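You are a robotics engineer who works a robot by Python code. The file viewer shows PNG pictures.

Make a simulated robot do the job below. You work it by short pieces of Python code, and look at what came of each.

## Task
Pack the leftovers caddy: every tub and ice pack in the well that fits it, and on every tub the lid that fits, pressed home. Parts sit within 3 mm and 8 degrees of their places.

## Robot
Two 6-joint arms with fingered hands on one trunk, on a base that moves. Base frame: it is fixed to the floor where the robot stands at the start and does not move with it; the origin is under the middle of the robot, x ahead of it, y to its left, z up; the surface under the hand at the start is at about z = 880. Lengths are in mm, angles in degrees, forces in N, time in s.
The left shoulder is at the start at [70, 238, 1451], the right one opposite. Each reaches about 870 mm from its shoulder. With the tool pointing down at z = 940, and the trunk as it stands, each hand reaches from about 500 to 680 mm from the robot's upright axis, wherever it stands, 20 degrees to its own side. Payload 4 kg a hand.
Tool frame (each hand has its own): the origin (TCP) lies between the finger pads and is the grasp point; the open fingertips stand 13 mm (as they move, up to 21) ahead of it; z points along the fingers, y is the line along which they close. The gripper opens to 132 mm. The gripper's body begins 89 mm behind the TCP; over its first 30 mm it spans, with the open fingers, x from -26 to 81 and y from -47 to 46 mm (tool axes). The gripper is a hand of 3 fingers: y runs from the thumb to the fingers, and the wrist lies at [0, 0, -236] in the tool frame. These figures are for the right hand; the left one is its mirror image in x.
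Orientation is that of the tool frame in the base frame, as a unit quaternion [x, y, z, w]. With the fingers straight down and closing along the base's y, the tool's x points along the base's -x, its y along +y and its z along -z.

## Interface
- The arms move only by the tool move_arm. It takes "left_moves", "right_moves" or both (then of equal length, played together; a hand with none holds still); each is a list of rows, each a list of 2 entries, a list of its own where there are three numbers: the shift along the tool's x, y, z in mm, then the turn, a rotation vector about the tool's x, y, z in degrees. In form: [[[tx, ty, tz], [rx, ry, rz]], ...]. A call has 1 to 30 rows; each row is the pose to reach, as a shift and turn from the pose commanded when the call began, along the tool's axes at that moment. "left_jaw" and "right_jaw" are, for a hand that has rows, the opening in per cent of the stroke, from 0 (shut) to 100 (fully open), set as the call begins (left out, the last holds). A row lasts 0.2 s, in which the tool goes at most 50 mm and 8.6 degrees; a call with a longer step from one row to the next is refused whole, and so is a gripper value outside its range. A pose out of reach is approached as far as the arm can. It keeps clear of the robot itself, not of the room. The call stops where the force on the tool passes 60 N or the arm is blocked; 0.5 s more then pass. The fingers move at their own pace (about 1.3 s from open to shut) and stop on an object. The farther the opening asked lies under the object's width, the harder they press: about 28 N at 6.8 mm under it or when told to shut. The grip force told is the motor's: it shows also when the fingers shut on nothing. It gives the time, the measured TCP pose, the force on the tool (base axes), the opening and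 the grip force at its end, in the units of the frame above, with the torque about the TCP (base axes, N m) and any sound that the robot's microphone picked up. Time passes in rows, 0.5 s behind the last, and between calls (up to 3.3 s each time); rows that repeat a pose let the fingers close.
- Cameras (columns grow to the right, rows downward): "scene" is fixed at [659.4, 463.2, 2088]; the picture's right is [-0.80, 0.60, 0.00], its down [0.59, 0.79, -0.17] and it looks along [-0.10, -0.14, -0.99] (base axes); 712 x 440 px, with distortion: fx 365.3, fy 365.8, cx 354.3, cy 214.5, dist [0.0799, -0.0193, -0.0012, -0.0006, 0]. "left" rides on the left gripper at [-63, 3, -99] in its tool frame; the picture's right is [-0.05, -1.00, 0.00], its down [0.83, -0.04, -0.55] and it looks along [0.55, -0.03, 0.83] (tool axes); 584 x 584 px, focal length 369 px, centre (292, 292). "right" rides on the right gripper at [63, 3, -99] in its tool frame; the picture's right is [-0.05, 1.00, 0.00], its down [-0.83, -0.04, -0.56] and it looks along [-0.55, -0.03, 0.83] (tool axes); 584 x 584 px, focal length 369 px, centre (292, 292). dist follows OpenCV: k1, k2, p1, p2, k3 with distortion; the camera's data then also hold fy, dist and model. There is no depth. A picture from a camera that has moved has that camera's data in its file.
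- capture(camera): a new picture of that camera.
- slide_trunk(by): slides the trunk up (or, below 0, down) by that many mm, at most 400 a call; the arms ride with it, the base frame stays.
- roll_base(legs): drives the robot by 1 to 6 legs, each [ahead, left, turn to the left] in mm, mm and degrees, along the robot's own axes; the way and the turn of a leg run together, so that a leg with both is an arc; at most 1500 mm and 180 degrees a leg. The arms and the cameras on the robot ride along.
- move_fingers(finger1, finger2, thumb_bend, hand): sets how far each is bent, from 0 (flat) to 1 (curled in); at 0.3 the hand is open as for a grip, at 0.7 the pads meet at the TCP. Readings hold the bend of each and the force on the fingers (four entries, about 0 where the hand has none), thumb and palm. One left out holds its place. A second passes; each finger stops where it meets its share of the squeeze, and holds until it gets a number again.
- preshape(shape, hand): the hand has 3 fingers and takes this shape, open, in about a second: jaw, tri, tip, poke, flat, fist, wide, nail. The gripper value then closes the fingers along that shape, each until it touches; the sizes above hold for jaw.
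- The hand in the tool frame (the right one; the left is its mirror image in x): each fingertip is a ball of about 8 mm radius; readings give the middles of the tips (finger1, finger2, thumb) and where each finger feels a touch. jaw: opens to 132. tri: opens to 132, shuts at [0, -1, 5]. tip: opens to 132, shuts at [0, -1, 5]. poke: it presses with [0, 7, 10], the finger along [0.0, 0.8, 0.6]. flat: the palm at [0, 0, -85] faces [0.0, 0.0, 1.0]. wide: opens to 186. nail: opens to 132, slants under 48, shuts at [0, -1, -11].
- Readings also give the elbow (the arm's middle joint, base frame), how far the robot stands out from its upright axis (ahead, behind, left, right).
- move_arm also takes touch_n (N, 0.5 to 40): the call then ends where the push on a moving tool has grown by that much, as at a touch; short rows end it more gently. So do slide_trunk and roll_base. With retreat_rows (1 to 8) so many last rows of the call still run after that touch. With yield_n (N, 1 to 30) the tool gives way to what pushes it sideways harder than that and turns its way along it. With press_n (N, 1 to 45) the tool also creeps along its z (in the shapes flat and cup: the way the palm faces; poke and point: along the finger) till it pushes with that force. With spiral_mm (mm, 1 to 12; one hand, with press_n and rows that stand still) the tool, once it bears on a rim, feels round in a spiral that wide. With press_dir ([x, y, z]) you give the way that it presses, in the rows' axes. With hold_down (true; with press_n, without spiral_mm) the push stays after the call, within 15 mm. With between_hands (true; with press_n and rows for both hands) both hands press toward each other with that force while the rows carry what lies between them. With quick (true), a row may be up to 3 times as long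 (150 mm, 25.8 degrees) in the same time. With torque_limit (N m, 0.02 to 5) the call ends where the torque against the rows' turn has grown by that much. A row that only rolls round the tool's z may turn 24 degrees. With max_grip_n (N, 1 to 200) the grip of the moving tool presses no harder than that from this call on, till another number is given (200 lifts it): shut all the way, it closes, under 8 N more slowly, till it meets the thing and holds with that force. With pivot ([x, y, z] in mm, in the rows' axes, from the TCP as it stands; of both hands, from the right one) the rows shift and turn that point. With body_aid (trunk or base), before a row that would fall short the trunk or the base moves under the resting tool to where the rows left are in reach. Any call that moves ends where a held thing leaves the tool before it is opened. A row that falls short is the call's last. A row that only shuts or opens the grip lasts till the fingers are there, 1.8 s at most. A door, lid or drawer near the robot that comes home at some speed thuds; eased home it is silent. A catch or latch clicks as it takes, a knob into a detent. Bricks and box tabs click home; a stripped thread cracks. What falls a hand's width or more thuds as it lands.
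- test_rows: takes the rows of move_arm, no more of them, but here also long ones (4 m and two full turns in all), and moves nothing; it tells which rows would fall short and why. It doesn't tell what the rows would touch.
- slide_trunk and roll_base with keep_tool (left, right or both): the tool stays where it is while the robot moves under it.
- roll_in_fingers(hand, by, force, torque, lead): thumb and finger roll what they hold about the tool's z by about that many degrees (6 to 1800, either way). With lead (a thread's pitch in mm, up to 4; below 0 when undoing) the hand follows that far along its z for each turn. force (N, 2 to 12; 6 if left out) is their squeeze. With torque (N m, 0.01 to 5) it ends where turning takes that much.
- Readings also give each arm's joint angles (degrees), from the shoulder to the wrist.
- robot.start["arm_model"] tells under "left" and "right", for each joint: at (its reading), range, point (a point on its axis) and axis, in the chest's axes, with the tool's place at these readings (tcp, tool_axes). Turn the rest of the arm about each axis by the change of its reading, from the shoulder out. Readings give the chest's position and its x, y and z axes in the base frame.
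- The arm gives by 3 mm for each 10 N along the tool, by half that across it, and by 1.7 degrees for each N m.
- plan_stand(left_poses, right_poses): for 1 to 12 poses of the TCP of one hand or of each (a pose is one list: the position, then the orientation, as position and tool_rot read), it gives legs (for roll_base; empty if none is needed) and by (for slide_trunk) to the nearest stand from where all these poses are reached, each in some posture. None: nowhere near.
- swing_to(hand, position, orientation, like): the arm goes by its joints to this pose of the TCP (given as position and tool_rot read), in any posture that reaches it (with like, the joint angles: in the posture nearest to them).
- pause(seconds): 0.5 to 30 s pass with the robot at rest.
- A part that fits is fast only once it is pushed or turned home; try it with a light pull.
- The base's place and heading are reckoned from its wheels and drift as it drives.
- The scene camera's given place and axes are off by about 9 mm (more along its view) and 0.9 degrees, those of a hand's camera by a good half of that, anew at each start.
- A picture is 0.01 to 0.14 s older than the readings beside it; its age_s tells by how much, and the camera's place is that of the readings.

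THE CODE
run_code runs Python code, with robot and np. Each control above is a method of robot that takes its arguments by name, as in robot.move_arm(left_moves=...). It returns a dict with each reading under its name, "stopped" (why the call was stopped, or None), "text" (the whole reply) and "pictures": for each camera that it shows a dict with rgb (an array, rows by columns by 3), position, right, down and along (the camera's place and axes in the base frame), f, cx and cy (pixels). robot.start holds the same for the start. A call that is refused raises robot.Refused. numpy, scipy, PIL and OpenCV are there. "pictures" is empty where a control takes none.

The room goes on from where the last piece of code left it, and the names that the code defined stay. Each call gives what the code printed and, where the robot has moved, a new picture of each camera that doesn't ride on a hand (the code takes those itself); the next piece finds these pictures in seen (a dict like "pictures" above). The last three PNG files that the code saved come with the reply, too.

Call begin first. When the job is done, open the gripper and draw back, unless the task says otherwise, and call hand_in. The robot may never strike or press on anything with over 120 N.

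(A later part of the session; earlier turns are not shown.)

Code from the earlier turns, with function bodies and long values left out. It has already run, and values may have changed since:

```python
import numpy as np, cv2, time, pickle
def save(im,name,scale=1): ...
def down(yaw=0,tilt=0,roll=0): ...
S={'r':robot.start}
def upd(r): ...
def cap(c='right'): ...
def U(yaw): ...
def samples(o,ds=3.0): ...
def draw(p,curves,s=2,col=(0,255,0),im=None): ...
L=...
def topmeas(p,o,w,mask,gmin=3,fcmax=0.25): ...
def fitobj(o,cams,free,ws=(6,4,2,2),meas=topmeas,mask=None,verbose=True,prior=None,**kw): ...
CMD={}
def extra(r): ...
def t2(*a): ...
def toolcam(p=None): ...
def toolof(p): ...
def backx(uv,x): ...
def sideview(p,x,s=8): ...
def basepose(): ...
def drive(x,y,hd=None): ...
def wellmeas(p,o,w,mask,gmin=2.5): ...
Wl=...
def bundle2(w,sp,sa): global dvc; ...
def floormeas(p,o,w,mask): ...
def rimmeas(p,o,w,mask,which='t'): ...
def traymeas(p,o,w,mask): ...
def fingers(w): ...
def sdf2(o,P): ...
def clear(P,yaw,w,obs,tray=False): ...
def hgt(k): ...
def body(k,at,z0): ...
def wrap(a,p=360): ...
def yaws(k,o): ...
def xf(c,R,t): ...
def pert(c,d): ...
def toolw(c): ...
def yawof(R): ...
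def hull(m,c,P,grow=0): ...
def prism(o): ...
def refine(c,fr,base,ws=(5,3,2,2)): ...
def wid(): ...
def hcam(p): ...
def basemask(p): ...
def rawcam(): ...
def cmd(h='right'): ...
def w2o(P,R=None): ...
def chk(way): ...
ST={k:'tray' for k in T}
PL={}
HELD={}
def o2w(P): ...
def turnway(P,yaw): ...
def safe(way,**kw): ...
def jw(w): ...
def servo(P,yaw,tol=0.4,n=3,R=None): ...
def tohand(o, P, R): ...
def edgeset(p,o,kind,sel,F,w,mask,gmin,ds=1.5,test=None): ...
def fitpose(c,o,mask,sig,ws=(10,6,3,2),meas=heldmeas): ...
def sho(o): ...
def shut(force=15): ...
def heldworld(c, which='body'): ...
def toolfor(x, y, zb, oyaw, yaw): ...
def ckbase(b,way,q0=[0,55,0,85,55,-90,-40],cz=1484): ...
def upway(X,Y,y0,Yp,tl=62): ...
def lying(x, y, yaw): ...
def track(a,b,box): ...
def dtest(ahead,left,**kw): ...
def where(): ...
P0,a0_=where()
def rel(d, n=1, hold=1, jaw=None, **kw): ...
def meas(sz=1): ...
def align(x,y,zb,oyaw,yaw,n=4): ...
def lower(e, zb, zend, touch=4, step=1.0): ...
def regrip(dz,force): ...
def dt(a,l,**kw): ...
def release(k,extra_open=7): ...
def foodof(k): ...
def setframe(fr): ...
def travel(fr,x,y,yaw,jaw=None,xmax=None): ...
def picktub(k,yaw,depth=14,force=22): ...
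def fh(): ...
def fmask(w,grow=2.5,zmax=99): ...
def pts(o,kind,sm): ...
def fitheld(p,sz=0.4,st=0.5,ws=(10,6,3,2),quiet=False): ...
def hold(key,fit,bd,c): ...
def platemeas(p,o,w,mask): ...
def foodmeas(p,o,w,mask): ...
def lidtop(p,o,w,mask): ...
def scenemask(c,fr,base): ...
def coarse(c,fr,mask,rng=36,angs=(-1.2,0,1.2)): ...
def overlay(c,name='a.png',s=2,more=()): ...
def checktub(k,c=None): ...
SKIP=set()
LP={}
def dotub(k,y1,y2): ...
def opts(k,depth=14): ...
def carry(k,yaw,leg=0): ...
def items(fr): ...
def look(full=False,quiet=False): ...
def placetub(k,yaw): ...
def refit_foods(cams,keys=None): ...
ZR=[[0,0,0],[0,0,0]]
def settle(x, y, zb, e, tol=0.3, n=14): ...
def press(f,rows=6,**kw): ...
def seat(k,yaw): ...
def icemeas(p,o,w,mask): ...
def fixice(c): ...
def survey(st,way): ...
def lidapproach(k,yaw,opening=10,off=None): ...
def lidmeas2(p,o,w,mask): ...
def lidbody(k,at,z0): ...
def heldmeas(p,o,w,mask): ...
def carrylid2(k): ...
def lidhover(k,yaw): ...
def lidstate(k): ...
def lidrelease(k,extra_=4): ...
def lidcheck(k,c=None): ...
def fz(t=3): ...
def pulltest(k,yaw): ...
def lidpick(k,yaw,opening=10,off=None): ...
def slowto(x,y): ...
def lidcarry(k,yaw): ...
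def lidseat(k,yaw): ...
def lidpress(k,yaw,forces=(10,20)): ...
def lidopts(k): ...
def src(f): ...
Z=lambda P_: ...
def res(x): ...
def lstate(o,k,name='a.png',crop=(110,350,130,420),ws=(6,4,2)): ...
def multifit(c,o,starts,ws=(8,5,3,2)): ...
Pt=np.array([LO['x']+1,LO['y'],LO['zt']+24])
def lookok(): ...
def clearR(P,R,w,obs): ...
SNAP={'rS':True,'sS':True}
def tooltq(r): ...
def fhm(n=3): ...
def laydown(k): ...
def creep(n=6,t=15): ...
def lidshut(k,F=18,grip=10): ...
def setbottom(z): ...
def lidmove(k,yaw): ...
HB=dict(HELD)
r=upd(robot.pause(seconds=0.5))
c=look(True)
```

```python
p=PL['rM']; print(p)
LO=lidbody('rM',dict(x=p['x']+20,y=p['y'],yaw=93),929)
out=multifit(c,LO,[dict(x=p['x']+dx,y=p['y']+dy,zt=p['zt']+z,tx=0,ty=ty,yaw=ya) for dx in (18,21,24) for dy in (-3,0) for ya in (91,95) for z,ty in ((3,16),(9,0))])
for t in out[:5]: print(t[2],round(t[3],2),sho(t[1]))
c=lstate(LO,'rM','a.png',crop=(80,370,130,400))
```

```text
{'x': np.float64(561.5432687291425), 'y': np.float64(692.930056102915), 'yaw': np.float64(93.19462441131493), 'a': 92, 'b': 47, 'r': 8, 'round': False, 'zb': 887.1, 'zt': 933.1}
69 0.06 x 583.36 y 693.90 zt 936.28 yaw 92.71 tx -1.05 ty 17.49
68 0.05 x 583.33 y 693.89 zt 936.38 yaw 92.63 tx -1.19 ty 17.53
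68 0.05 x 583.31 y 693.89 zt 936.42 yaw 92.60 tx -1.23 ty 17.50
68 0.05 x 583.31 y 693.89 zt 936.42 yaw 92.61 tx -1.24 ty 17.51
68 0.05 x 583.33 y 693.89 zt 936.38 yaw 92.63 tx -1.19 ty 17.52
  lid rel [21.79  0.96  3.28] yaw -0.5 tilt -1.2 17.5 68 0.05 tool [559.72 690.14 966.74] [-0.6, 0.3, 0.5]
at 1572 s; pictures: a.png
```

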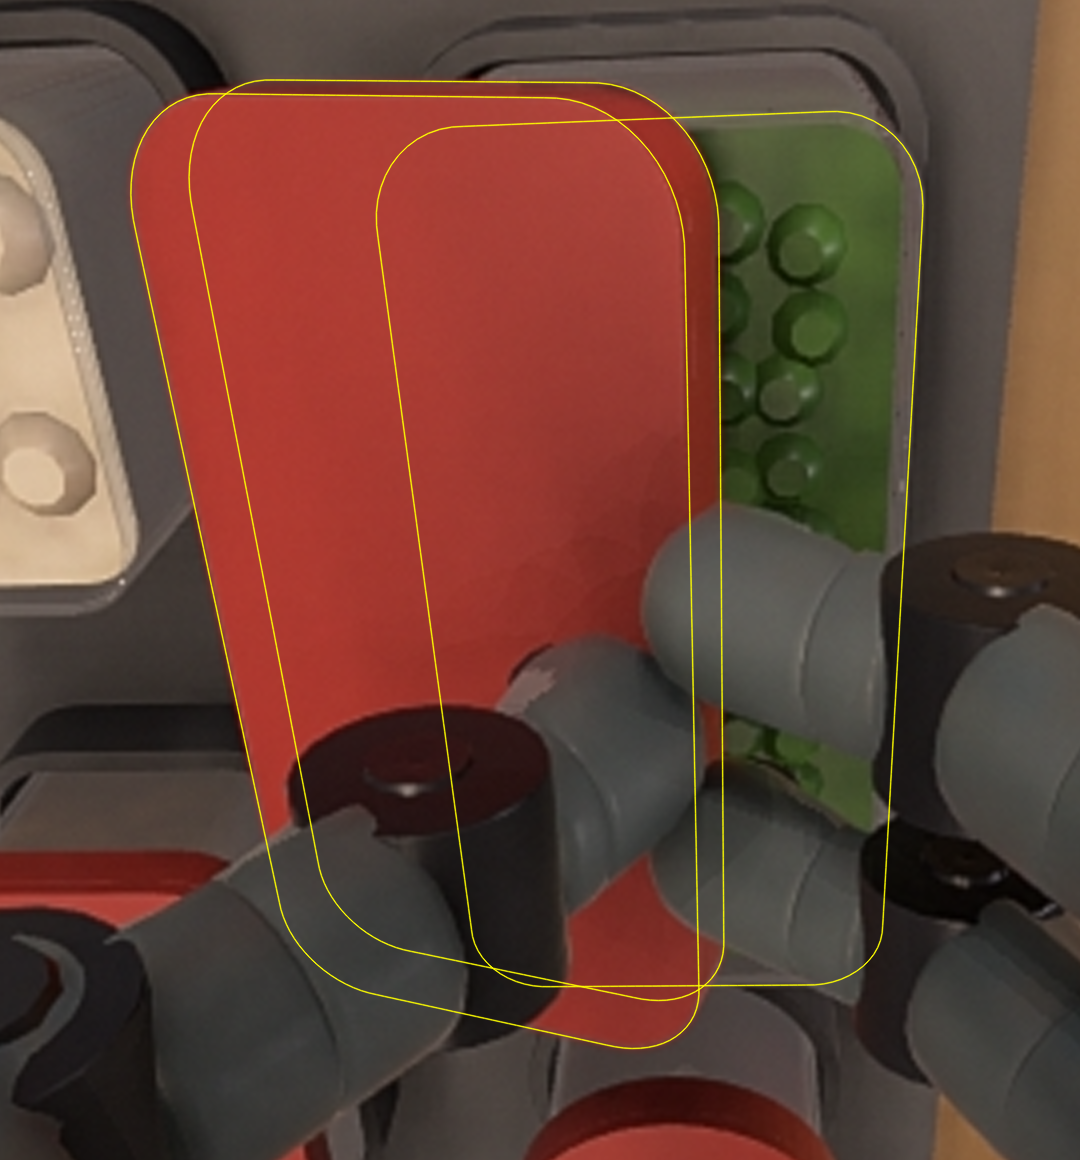

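```python
Pt=np.array([564.8,692.8,965]); print(chk([(Pt,down(90)),(Pt+[-18,0,-8],down(90))])); safe([(Pt,down(90))],quiet=True,hold=1,step=5,astep=2); c=lookok(); print(toolw(c)[0])
r=rel(Pt-[0,0,5]-cmd()[0],n=4,touch_n=2); r=press(2,8); c=lstate(LO,'rM','a.png',crop=(80,370,130,400))
def dragstep(k,d,name):
    p=PL[k]; r=rel(d,n=max(4,int(np.hypot(*d[:2]))),press_n=2); print(r['stopped'],r['right_wrist_force']); c=lookok(); x0=LO['x']; ty0=LO['ty']
    out=multifit(c,LO,[dict(x=x0+d[0]*f,zt=p['zt']+z,tx=0,ty=ty) for f in (0,0.4,0.7,1,1.3) for z,ty in ((4,15),(6.5,7),(9.5,0))])
    return lstate(LO,k,name,crop=(80,370,130,400))
c=dragstep('rM',[-5,-0.3,0],'b.png')
```

```text
[(32, [4, 46, 74, 46, -83, -99]), (32, [3, 43, 76, 44, -83, -98])]
right P [732.4 538.7 967.2] ypr [80.83  0.09 -1.88] F [0.1, 0.1, 0.3] T [0.02, 0.02, -0.03] w 0.0 g 9.8 stop stopped in row 1 (right hand): the held thing left the tool; the commanded pose is now the measured one
   > stopped in row 1 (right hand): the held thing left the tool; the commanded pose is now the measured one
Traceback (most recent call last):
  File "code126", line 1, in <module>
    Pt=np.array([564.8,692.8,965]); print(chk([(Pt,down(90)),(Pt+[-18,0,-8],down(90))])); safe([(Pt,down(90))],quiet=True,hold=1,step=5,astep=2); c=lookok(); print(toolw(c)[0])
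                                                                                          ~~~~^^^^^^^^^^^^^^^^^^^^^^^^^^^^^^^^^^^^^^^^^^^^^^^^^^
RuntimeError: move ended early
at 1573 s; pictures: scene
```

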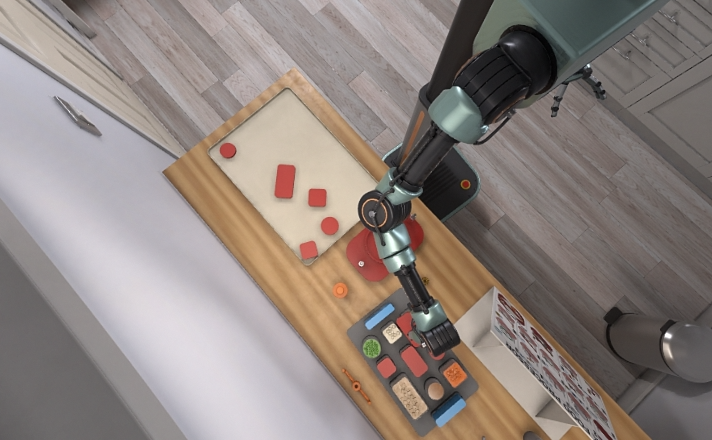

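```python
safe([(Pt,down(90))],quiet=True,hold=1,step=5,astep=2); c=lookok(); print(toolw(c)[0])
r=rel(Pt-[0,0,5]-cmd()[0],n=4,touch_n=2); r=press(2,8); c=lstate(LO,'rM','a.png',crop=(80,370,130,400))
def dragstep(k,d,name):
    p=PL[k]; r=rel(d,n=max(4,int(np.hypot(*d[:2]))),press_n=2); print(r['stopped'],r['right_wrist_force']); c=lookok(); x0=LO['x']; ty0=LO['ty']
    out=multifit(c,LO,[dict(x=x0+d[0]*f,zt=p['zt']+z,tx=0,ty=ty) for f in (0,0.4,0.7,1,1.3) for z,ty in ((4,15),(6.5,7),(9.5,0))])
    return lstate(LO,k,name,crop=(80,370,130,400))
c=dragstep('rM',[-5,-0.3,0],'b.png')
```

```text
[564.64 693.11 966.51]
  press 2 F [-0.3, -0.6, 2.2] T [0.0, 0.01, 0.0] z 957.1
  lid rel [21.65  0.97  3.15] yaw -0.4 tilt -0.8 17.0 53 0.04 tool [564.87 693.3  955.92] [-0.3, -0.6, 2.2]
None [0.6, -0.6, 2.9]
  lid rel [19.    0.71  8.55] yaw -0.5 tilt -0.1 3.2 57 0.04 tool [560.17 692.67 956.36] [0.6, -0.6, 2.9]
at 1578 s; pictures: scene, a.png, b.png
```

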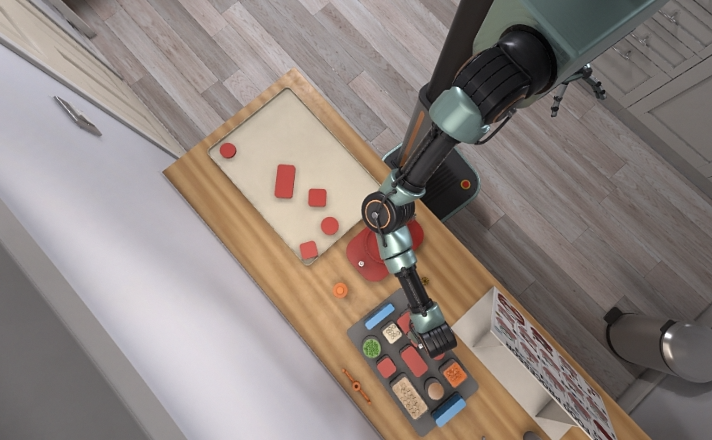

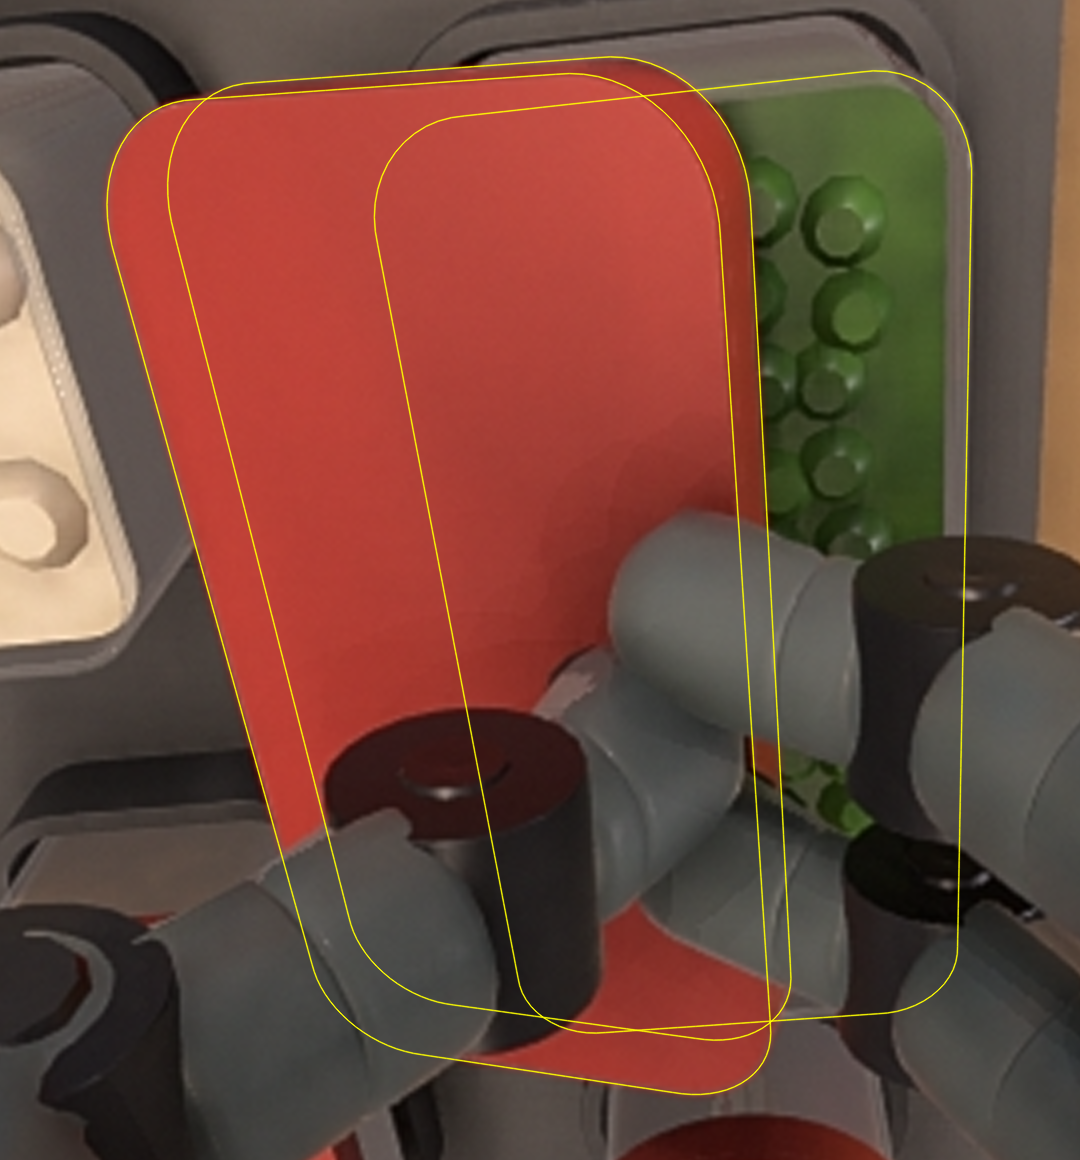

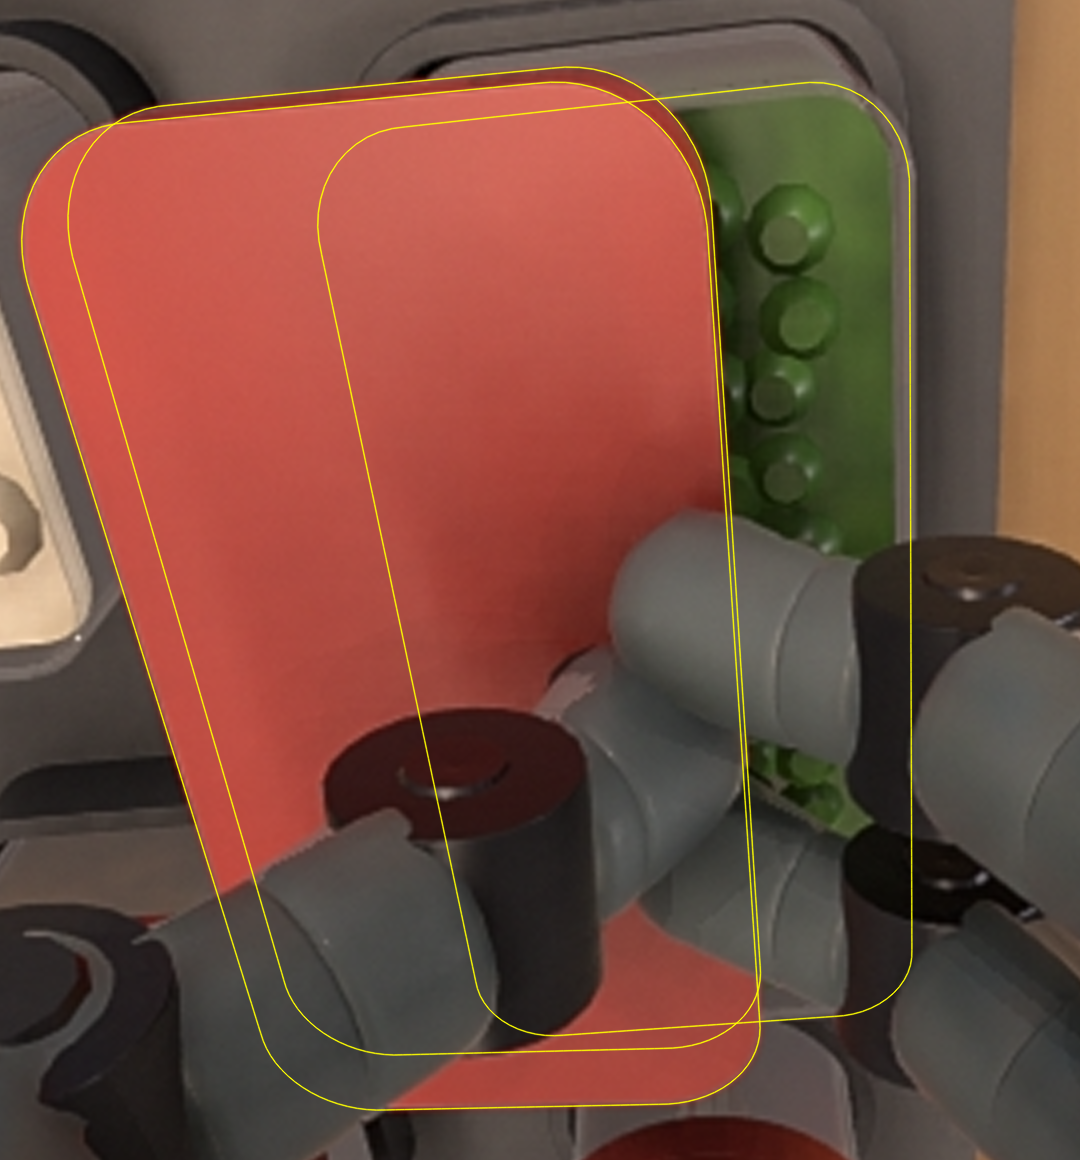

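```python
c=dragstep('rM',[-8,-0.3,0],'a.png')
d=LO['x']-p['x']-3.5
if 0<d<10: c=dragstep('rM',[-d,-0.3,0],'b.png')
```

```text
None [0.3, 0.5, 1.5]
  lid rel [13.34  0.13  9.21] yaw -0.8 tilt -0.1 1.6 56 0.04 tool [552.68 692.25 956.43] [0.3, 0.5, 1.5]
None [1.2, 0.3, 1.2]
  lid rel [4.5  0.43 9.63] yaw 0.2 tilt 0.1 0.3 56 0.06 tool [542.29 692.25 956.55] [1.2, 0.3, 1.2]
at 1583 s; pictures: scene, a.png, b.png
```

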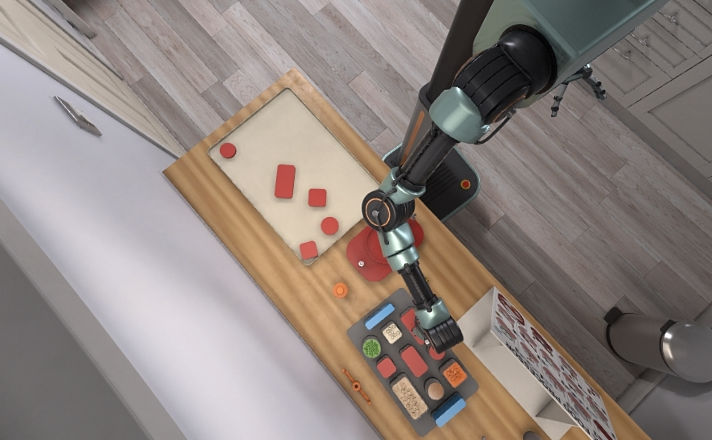

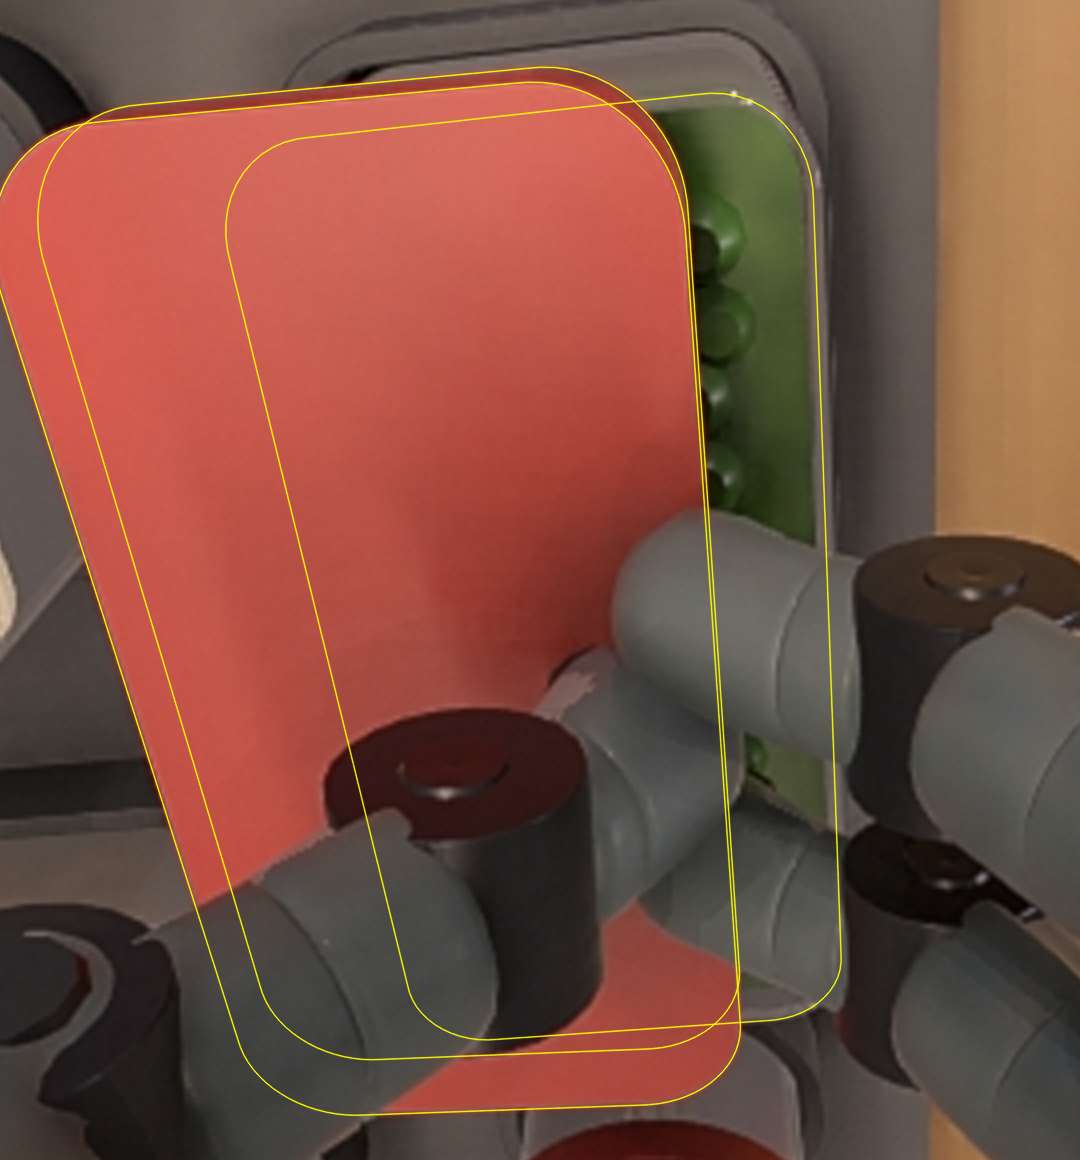

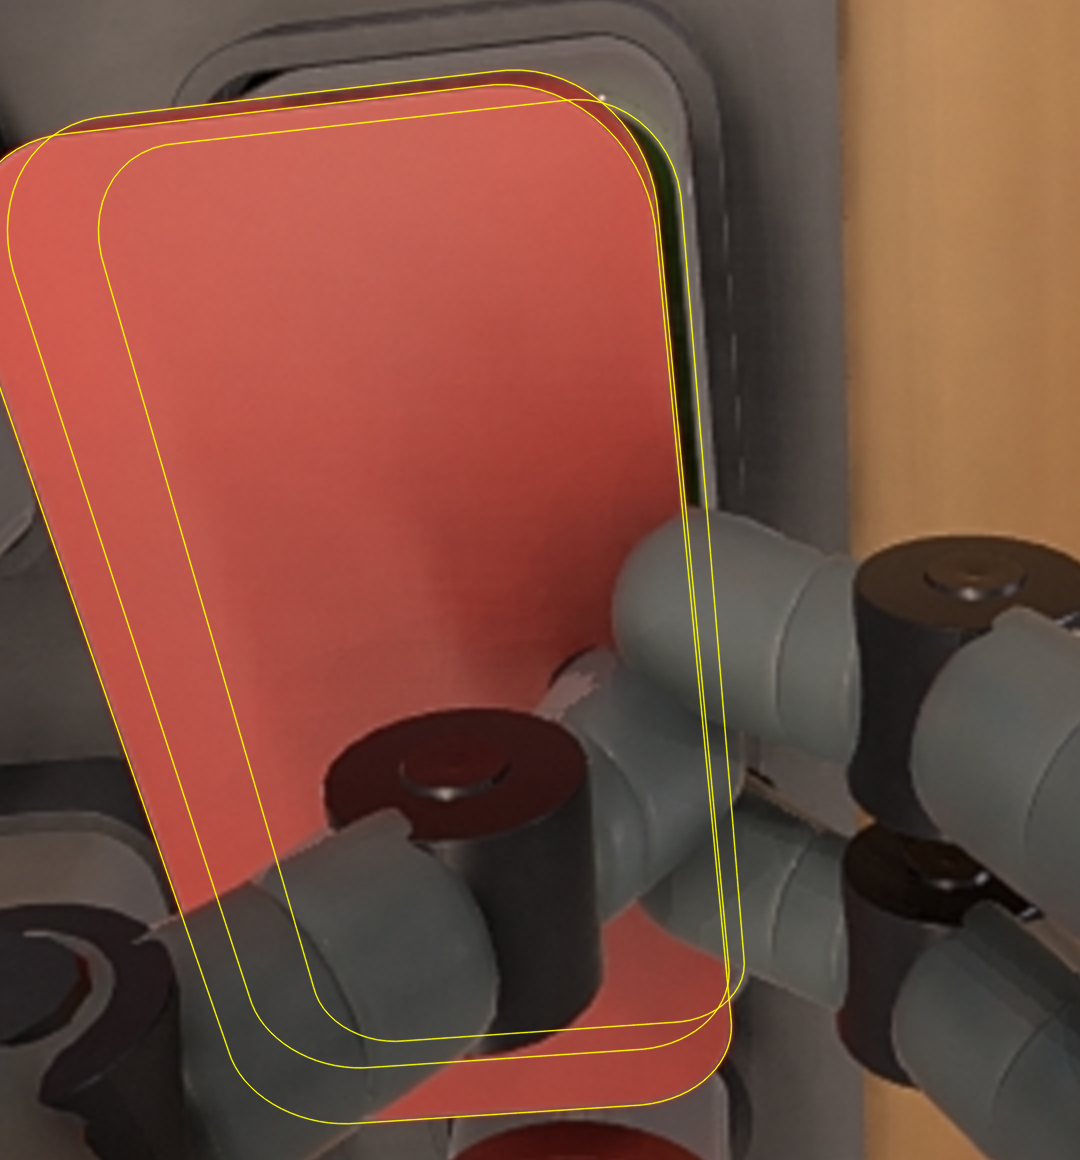

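```python
r=rel([0,0,4],n=4); r=rel([20,0,30],n=5,hold=1); r=rel([0,0,0],jaw=jw(60),hold=3)
r=upd(robot.roll_base(legs=[[0,0,7]],keep_tool='right')); CMD.clear(); extra(r); print(r['stopped'],r['right_joint angles'],r['robot x, y, heading'])
c=look(True)
out=multifit(c,LO,[dict(x=p['x']+dx,y=p['y'],zt=p['zt']+z,tx=0,ty=ty,yaw=93) for dx in (3,5,7) for z,ty in ((6,9),(9.5,0))])
c=lstate(LO,'rM','a.png',crop=(100,400,150,420))
def regripplan(k,yaw,deep=1.0):
    Rt=cv2.Rodrigues(np.radians([LO['tx'],LO['ty'],0.]))[0]; nrm=Rt[:,2]
    ya=yaw if LO['round'] else yaw+wrap(LO['yaw']-yaw,90)
    Rg=Rt@down(ya); Pg=np.array([LO['x'],LO['y'],LO['zt']])+deep*nrm
    obs={j:(LP[j] if j in LP else PL[j]) for j in PL}
    for w in (LO['b']+7,LO['b']+5,LO['b']): print(round(w),clearR(Pg,Rg,w,obs), clearR(Pg+10*nrm,Rg,w,obs))
    print(chk([(Pg+22*nrm,Rg),(Pg,Rg)])); return Pg,Rg,nrm
Pg,Rg,nrm=regripplan('rM',93)
```

```text
None [-17.7, 65.5, 0.0, 82.6, 67.6, -69.3, -87.9] [118.4, 233.4, 86.6]
look n 519 med 0.12 sd 0.06 tool [561.7  693.67 988.71] yaw 89.95 tilt [0.14 0.01] shift [ 1.47 -1.25 -0.05] -0.20 
  lid rel [5.25 0.21 7.11] yaw 0.0 tilt -1.3 9.5 114 0.12 tool [561.71 693.67 988.71] [0.4, 0.3, -0.2]
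59 [(2.5, 'sM'), (4.7, 'rM'), (27.8, 'rS')] [(4.8, 'sM'), (12.2, 'rM'), (28.8, 'rS')]
57 [(3.3, 'sM'), (3.9, 'rM'), (28.1, 'rS')] [(5.6, 'sM'), (11.7, 'rM'), (29.2, 'rS')]
52 [(2.1, 'rM'), (5.3, 'sM'), (29.0, 'rS')] [(7.6, 'sM'), (10.7, 'rM'), (30.3, 'rS')]
[(40, [-7, 58, 66, 72, -75, -108]), (41, [-4, 54, 63, 68, -74, -110])]
at 1588 s; pictures: scene, a.png
```

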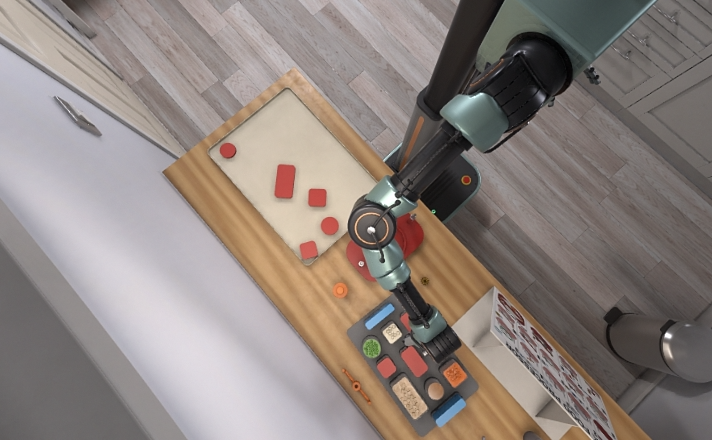

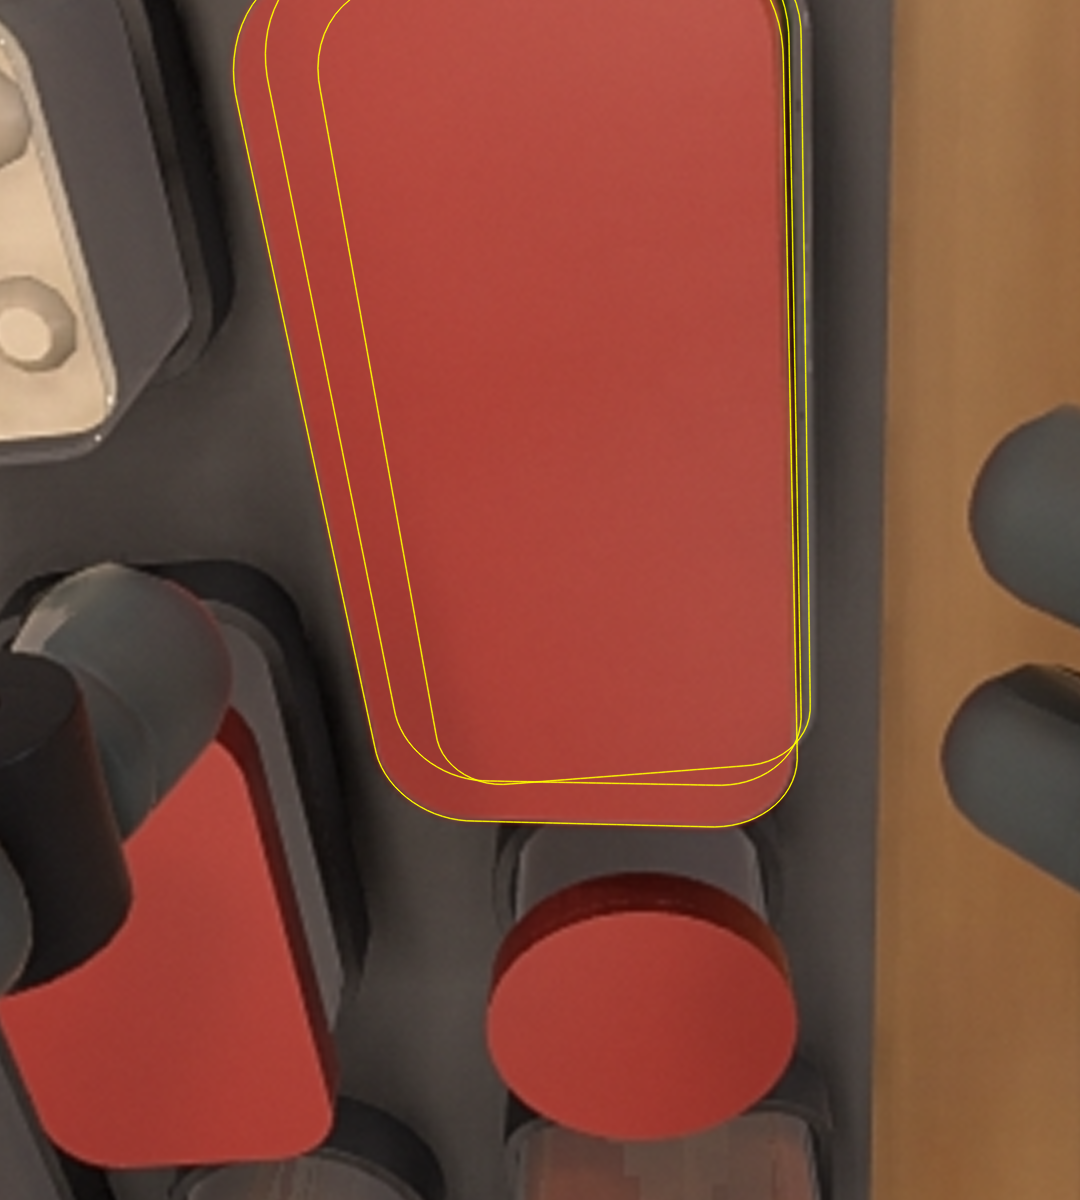

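```python
def regrip(k,yaw,op=6,deep=1.2):
    Pg,Rg,nrm=regripplan(k,yaw,deep)
    safe([(Pg+26*nrm,Rg)],quiet=True,hold=1,step=10,astep=4,jaw=jw(LO['b']+op-1)); c=lookok()
    safe([(Pg+16*nrm,Rg)],quiet=True,hold=1,step=10,astep=4); c=lookok(); print(toolw(c)[0]-(Pg+16*nrm),wid())
    n,med,sd=fitpose(c,LO,fmask(wid(),1),dict(x=3,y=3,yaw=3,zt=1,tx=2,ty=2),ws=(3,2),meas=lidmeas2); print(sho(LO),n,med)
    Pg=np.array([LO['x'],LO['y'],LO['zt']])+deep*nrm
    r=rel(Pg+3*nrm-cmd()[0],n=7,touch_n=3); c=lookok(); 
    if r['stopped']: raise RuntimeError('touch')
    n,med,sd=fitpose(c,LO,fmask(wid(),1),dict(x=3,y=3,yaw=3,zt=1,tx=2,ty=2),ws=(3,2),meas=lidmeas2); print(sho(LO),n,med)
    Pg=np.array([LO['x'],LO['y'],LO['zt']])+deep*nrm
    r=rel(Pg-cmd()[0],n=3,touch_n=3); c=lookok(); print('  at',toolw(c)[0]-Pg,r['stopped'])
    r=rel([0,0,0],jaw=0,max_grip_n=10,hold=4); print(r['right_grip_width'],r['right_finger forces'],r['right_wrist_force'])
    c=lookok(); hold('L'+k,dict(LO),dict(LO),c); HELD.pop('ref',None)
    for kk in ('fit','body'): HELD[kk].update(tx=0,ty=0,zt=-deep,zb=-deep-8.9,x=0,y=0)
    fh(); fh(); r=rel(3*nrm,n=3); r=rel(9*nrm+[0,0,2],n=5); fh(); HELD['ref']=dict(HELD['fit'])
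def retub(k,yaw,z=962):
    p=PL[k]; cams=[]; u=U(yaw)
    P,R=toolfor(p['x'],p['y'],957,p['yaw'],yaw); safe([(P,R)],quiet=True,step=8,astep=3,hold=1)
    for d,z_ in ((25,z),(40,z+6)):
        P,R=toolfor(p['x']+d*u[0],p['y']+d*u[1],z_,p['yaw'],yaw); safe([(P,R)],quiet=True,step=10,astep=3,hold=1); cams.append(lookok())
    fh(); o=foodof(k); o0=dict(o); c=cams[-1]
    fitobj(o,cams,['x','y','yaw'],ws=(4,2,2),mask=basemask(c),verbose=True); print('  tub moved',o['x']-o0['x'],o['y']-o0['y'],o['yaw']-o0['yaw'],'off well',o['x']-Wl[k]['x'],o['y']-Wl[k]['y'])
    save(draw(c,[pts(o,'t',samples(o,1))],2,(255,255,0)),'b.png',1)
    P,R=toolfor(p['x'],p['y'],960,p['yaw'],yaw); safe([(P,R)],quiet=True,step=10,astep=3,hold=1); return o
regrip('rM',93); o=retub('rM',93)
```

```text
59 [(2.5, 'sM'), (4.8, 'rM'), (27.8, 'rS')] [(4.9, 'sM'), (12.4, 'rM'), (28.9, 'rS')]
57 [(3.3, 'sM'), (4.0, 'rM'), (28.1, 'rS')] [(5.7, 'sM'), (11.9, 'rM'), (29.3, 'rS')]
52 [(2.2, 'rM'), (5.3, 'sM'), (29.0, 'rS')] [(7.7, 'sM'), (10.8, 'rM'), (30.3, 'rS')]
[(40, [-7, 58, 66, 72, -75, -108]), (41, [-4, 54, 63, 68, -74, -110])]
[-0.2  -0.24  0.  ] 58.2
x 567.24 y 693.34 zt 938.89 yaw 93.40 tx -0.30 ty 10.68 113 0.07193615839411108
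x 567.31 y 693.29 zt 938.91 yaw 93.44 tx -0.33 ty 10.73 113 0.04986361290902624
  at [ 0.29 -0.38  0.69] None
47.7 [4.9, 5.0, 0.0, 0.0, 9.8, 0.0] [-0.4, 0.2, 0.4]
    held x 0.37 y 0.09 zt -0.68 yaw 0.20 tx -0.24 ty -0.64 n 103 med 0.05 47.7 [4.9, 5.0] 9.8
    held x 0.37 y 0.09 zt -0.69 yaw 0.21 tx -0.26 ty -0.66 n 103 med 0.06 47.7 [4.9, 5.0] 9.8
    held x 0.34 y 0.06 zt -0.62 yaw 0.19 tx -0.36 ty -0.70 n 88 med 0.05 47.7 [4.8, 5.0] 9.8
    held x 0.30 y 0.03 zt -0.46 yaw 0.17 tx -0.45 ty -0.64 n 85 med 0.05 47.7 [4.8, 5.0] 9.8
{'x': 561.27, 'y': 692.95, 'yaw': 93.2} n 63 med 0.17 in 1.00
  tub moved -0.2698576579548444 0.020797582616751242 0.006499433430903423 off well -0.22583081902052982 0.5466195730880372
at 1603 s; pictures: scene, b.png
```

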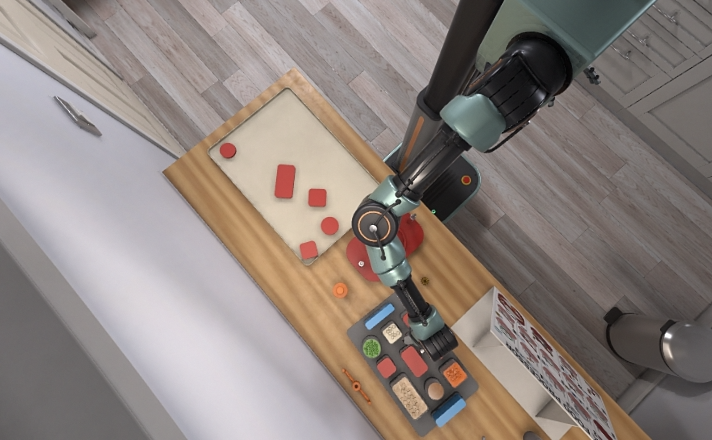

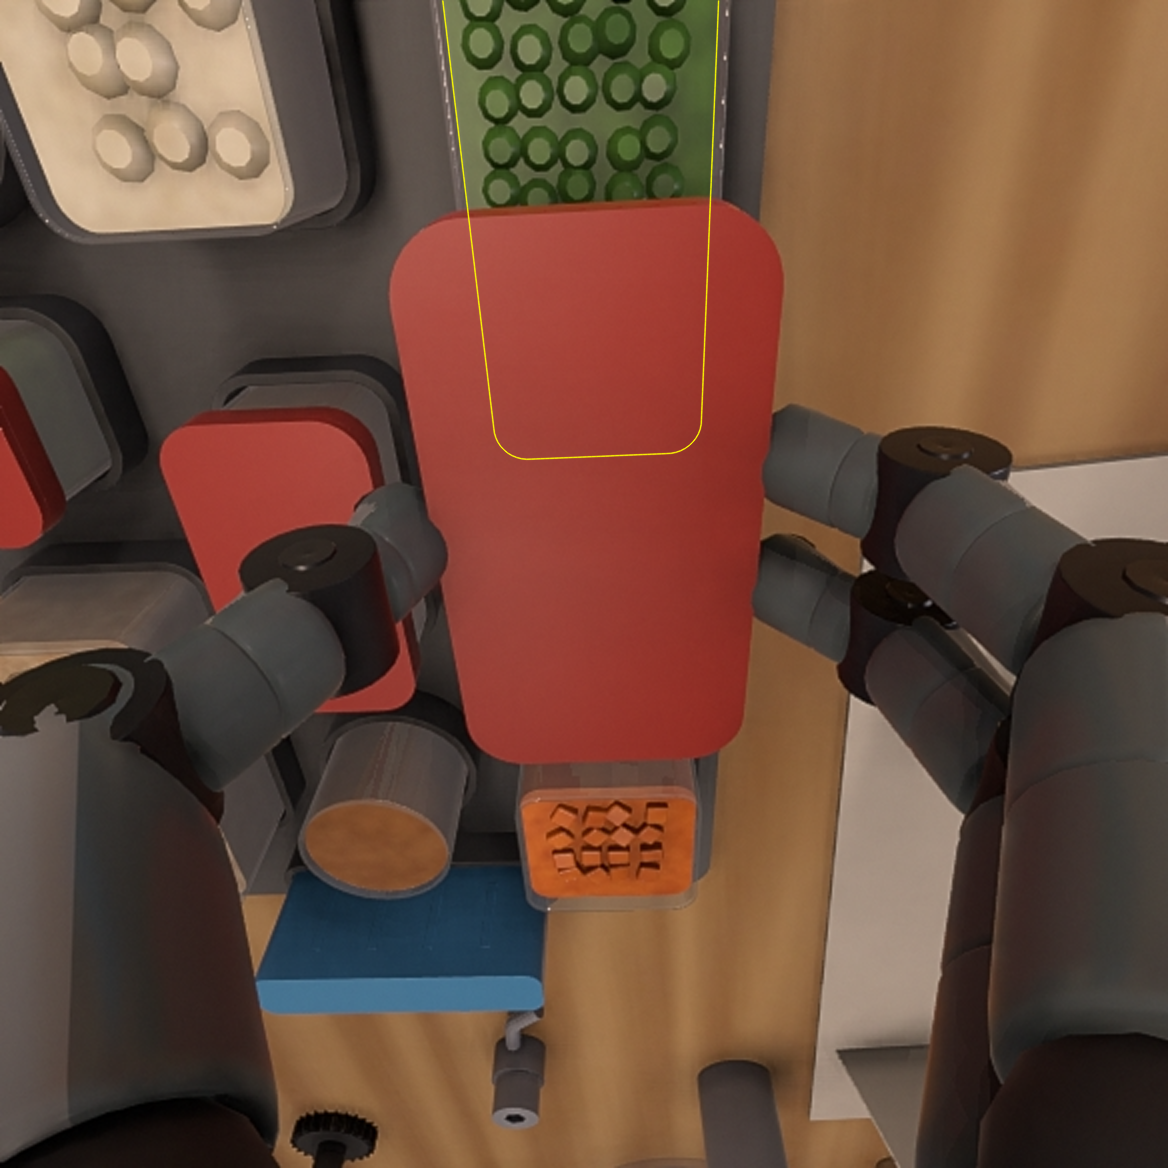

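```python
PL['rM'].update(x=o['x'],y=693.05); SKIP.discard('rM'); lidseat('rM',93)
```

```text
above [-0.27 -1.76 -2.09]
  align [ 1.35 -0.34  0.49] yaw 0.02 tilt [0.2  0.25]
  sample [-1.09 -0.93 -0.64] mean [-0.54 -0.47 -0.02]
  sample [-0.4  -0.52 -0.4 ] mean [-0.13 -0.17 -0.53]
  settled after 4 [-0.06  0.2  -1.23]
  press 2.5 F [0.1, -0.3, 2.9] T [0.05, -0.04, -0.01] z 935.2
  lid rel rim [ 0.32 -0.1  -6.01] yaw 0.06 tilt [-0.04 -0.  ] | in hand x 0.26 y -0.35 zt 0.11 yaw 0.21 tx -0.33 ty -0.72 104 0.04 [4.9, 4.9, 0.0, 0.0, 9.7, 0.0]
  press 5 F [0.5, -0.1, 4.8] T [-0.05, -0.04, -0.01] z 936.4
  lid rel rim [ 0.28 -0.28 -6.  ] yaw 0.08 tilt [ 0.01 -0.02] | in hand x 0.35 y -0.60 zt 0.58 yaw 0.18 tx -0.26 ty -0.66 104 0.05 [4.8, 5.0, 0.0, 0.1, 9.9, 0.0]
   > heard: snap
  opened 56.5 [0.0, 0.1, 0.0, 0.1, 0.0, 0.0]
  lid rM rel tub 0.81 -0.02 top over rim 2.89 yaw 0.00 tilt 0.05 -0.02 114 0.05 0.14
  press 10 F [1.5, -0.4, 10.1] T [0.02, -0.03, 0.0] z 948.8
  press 20 F [1.2, -2.4, 20.1] T [0.0, -0.03, 0.04] z 948.4
  lid rM rel tub 0.93 -0.02 top over rim 3.02 yaw -0.07 tilt 0.02 -0.01 114 0.04 0.16
at 1628 s; pictures: scene, a.png
```

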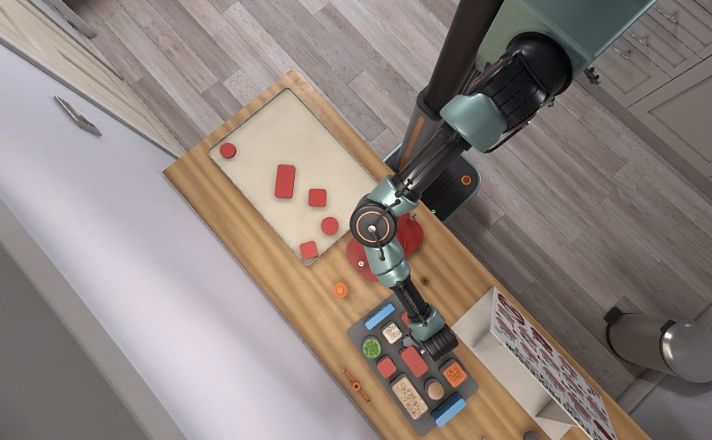

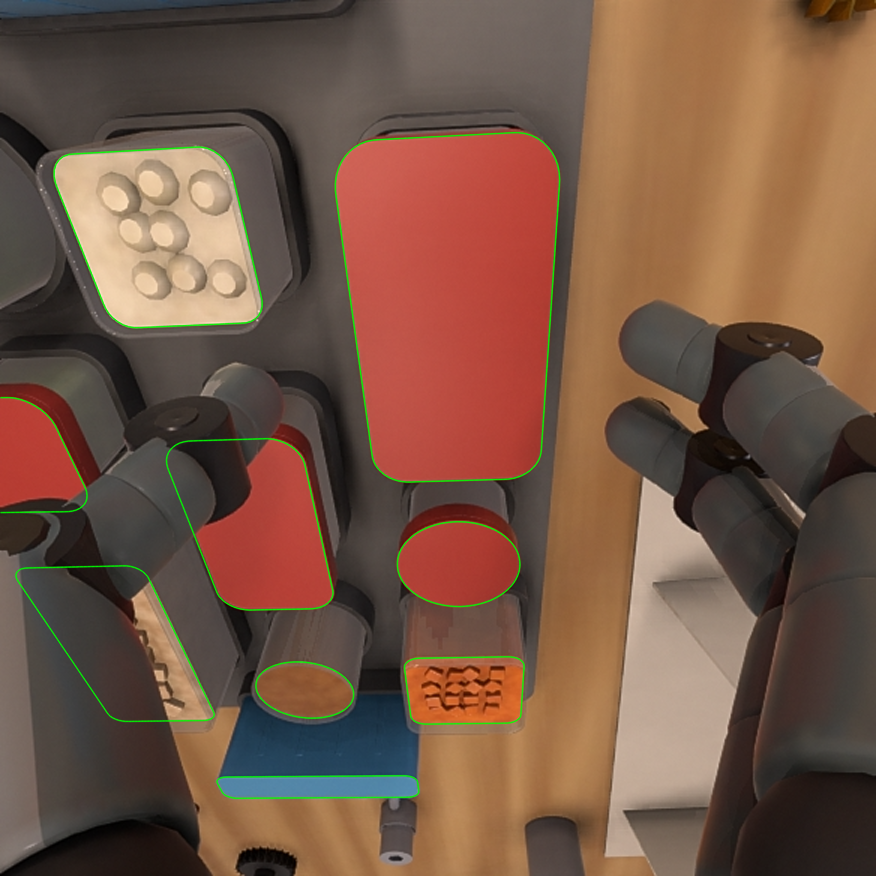

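```python
SNAP['rM']=True; k='sM'; o=L[k]
c=travel('tray',o['x'],o['y'],-18.5,jw(80),xmax=185); c=lookok()
safe([([o['x'],o['y'],950],down(-18.5))],quiet=True,hold=1,step=30); c=lookok()
print(fitpose(c,o,fmask(wid(),1),dict(x=3,y=3,yaw=3),ws=(6,4,2),meas=lidmeas2)[:2],sho(o)); overlay(c,'b.png',1.5)
safe([([o['x'],o['y'],o['zt']+28],down(-18.5))],quiet=True,hold=5,jaw=0,max_grip_n=10); c=lookok()
r=rel(np.array([o['x'],o['y'],o['zt']+17])-cmd()[0],n=4,touch_n=3); r=press(3,8); c=lookok(); P0=toolw(c)[0]
ST['L'+k]='moved'; r=rel([-4,-9,0],n=6,press_n=3); print(r['right_wrist_force'],r['stopped']); c=lookok(); print(toolw(c)[0]-P0)
x0,y0=o['x'],o['y']
def trayfit(c,o,starts):
    out=[]
    for s in starts:
        q=dict(o); q.update(s)
        try: n,med,sd=fitpose(c,q,fmask(wid(),1),dict(x=10,y=10,yaw=10),ws=(8,5,3,2),meas=lidmeas2)
        except Exception as e: continue
        out.append((-(n*(med<0.6))+med,q,n,med))
    out.sort(key=lambda t:t[0]); o.update(out[0][1]); print('  tray fit',sho(o),out[0][2:])
trayfit(c,o,[dict(x=x0-4*f,y=y0-9*f) for f in (0,0.5,1)]); overlay(c,'a.png',1.5,more=[o])
```

```text
Traceback (most recent call last):
  File "code132", line 2, in <module>
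    c=travel('tray',o['x'],o['y'],-18.5,jw(80),xmax=185); c=lookok()
RuntimeError: reach [(-99, [-42, 102, 94, 99, -47, -79])]
at 1628 s; pictures: none, as the robot has not moved
```

```python
r=upd(robot.roll_base(legs=[[0,0,-7]],keep_tool='right')); CMD.clear(); extra(r); print(r['stopped'],r['right_joint angles'],r['robot x, y, heading']); c=look(True)
c=travel('tray',o['x'],o['y'],-18.5,jw(80),xmax=185); c=lookok()
safe([([o['x'],o['y'],950],down(-18.5))],quiet=True,hold=1,step=30); c=lookok()
print(fitpose(c,o,fmask(wid(),1),dict(x=3,y=3,yaw=3),ws=(6,4,2),meas=lidmeas2)[:2],sho(o)); overlay(c,'b.png',1.5)
safe([([o['x'],o['y'],o['zt']+28],down(-18.5))],quiet=True,hold=5,jaw=0,max_grip_n=10); c=lookok()
r=rel(np.array([o['x'],o['y'],o['zt']+17])-cmd()[0],n=4,touch_n=3); r=press(3,8); c=lookok(); P0=toolw(c)[0]
ST['L'+k]='moved'; r=rel([-4,-9,0],n=6,press_n=3); print(r['right_wrist_force'],r['stopped']); c=lookok(); print(toolw(c)[0]-P0)
x0,y0=o['x'],o['y']
def trayfit(c,o,starts):
    out=[]
    for s in starts:
        q=dict(o); q.update(s)
        try: n,med,sd=fitpose(c,q,fmask(wid(),1),dict(x=10,y=10,yaw=10),ws=(8,5,3,2),meas=lidmeas2)
        except Exception as e: continue
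        out.append((-(n*(med<0.6))+med,q,n,med))
    out.sort(key=lambda t:t[0]); o.update(out[0][1]); print('  tray fit',sho(o),out[0][2:])
trayfit(c,o,[dict(x=x0-4*f,y=y0-9*f) for f in (0,0.5,1)]); save(draw(c,[pts(o,'t',samples(o,1))],1.5,(255,255,0)),'a.png',1)
```

```text
None [2.5, 47.4, 0.0, 76.4, 47.8, -83.2, -100.8] [119.9, 234.1, 79.5]
look n 577 med 0.10 sd 0.04 tool [563.28 692.96 974.59] yaw 92.91 tilt [-0.06  0.07] shift [-1.66  1.4  -0.09] 0.20 
base [193.4, -146.6, 79.4] stop None
base [202.5, -157.5, 79.6] stop None
look n 230 med 0.18 sd 0.32 tool [ 711.72  331.34 1112.57] yaw -18.69 tilt [-0.2  -0.21] shift [ 0.53 -7.21 -0.6 ] 0.07 
(80, 0.13291295999792269) x 715.95 y 327.57 zt 892.61 yaw 71.30 tx 0.00 ty 0.00
  press 3 F [-0.1, -0.3, 4.4] T [-0.02, -0.03, -0.01] z 905.0
[1.8, 1.2, 3.2] None
look n 34 med 0.49 sd 0.49 tool [712.59 320.13 906.46] yaw -18.43 tilt [0.13 0.19] shift [0.78 0.04 0.61] -0.43 BAD
look n 34 med 0.48 sd 0.49 tool [712.59 320.13 906.46] yaw -18.43 tilt [0.13 0.19] shift [0.78 0.04 0.62] -0.43 BAD
Traceback (most recent call last):
  File "code133", line 7, in <module>
    ST['L'+k]='moved'; r=rel([-4,-9,0],n=6,press_n=3); print(r['right_wrist_force'],r['stopped']); c=lookok(); print(toolw(c)[0]-P0)
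                                                                                                     ~~~~~~^^
  File "code106", line 4, in lookok
    if not c['good']: overlay(c); raise RuntimeError('localisation')
                                  ^^^^^^^^^^^^^^^^^^^^^^^^^^^^^^^^^^
RuntimeError: localisation
at 1648 s; pictures: scene, b.png, a.png
```

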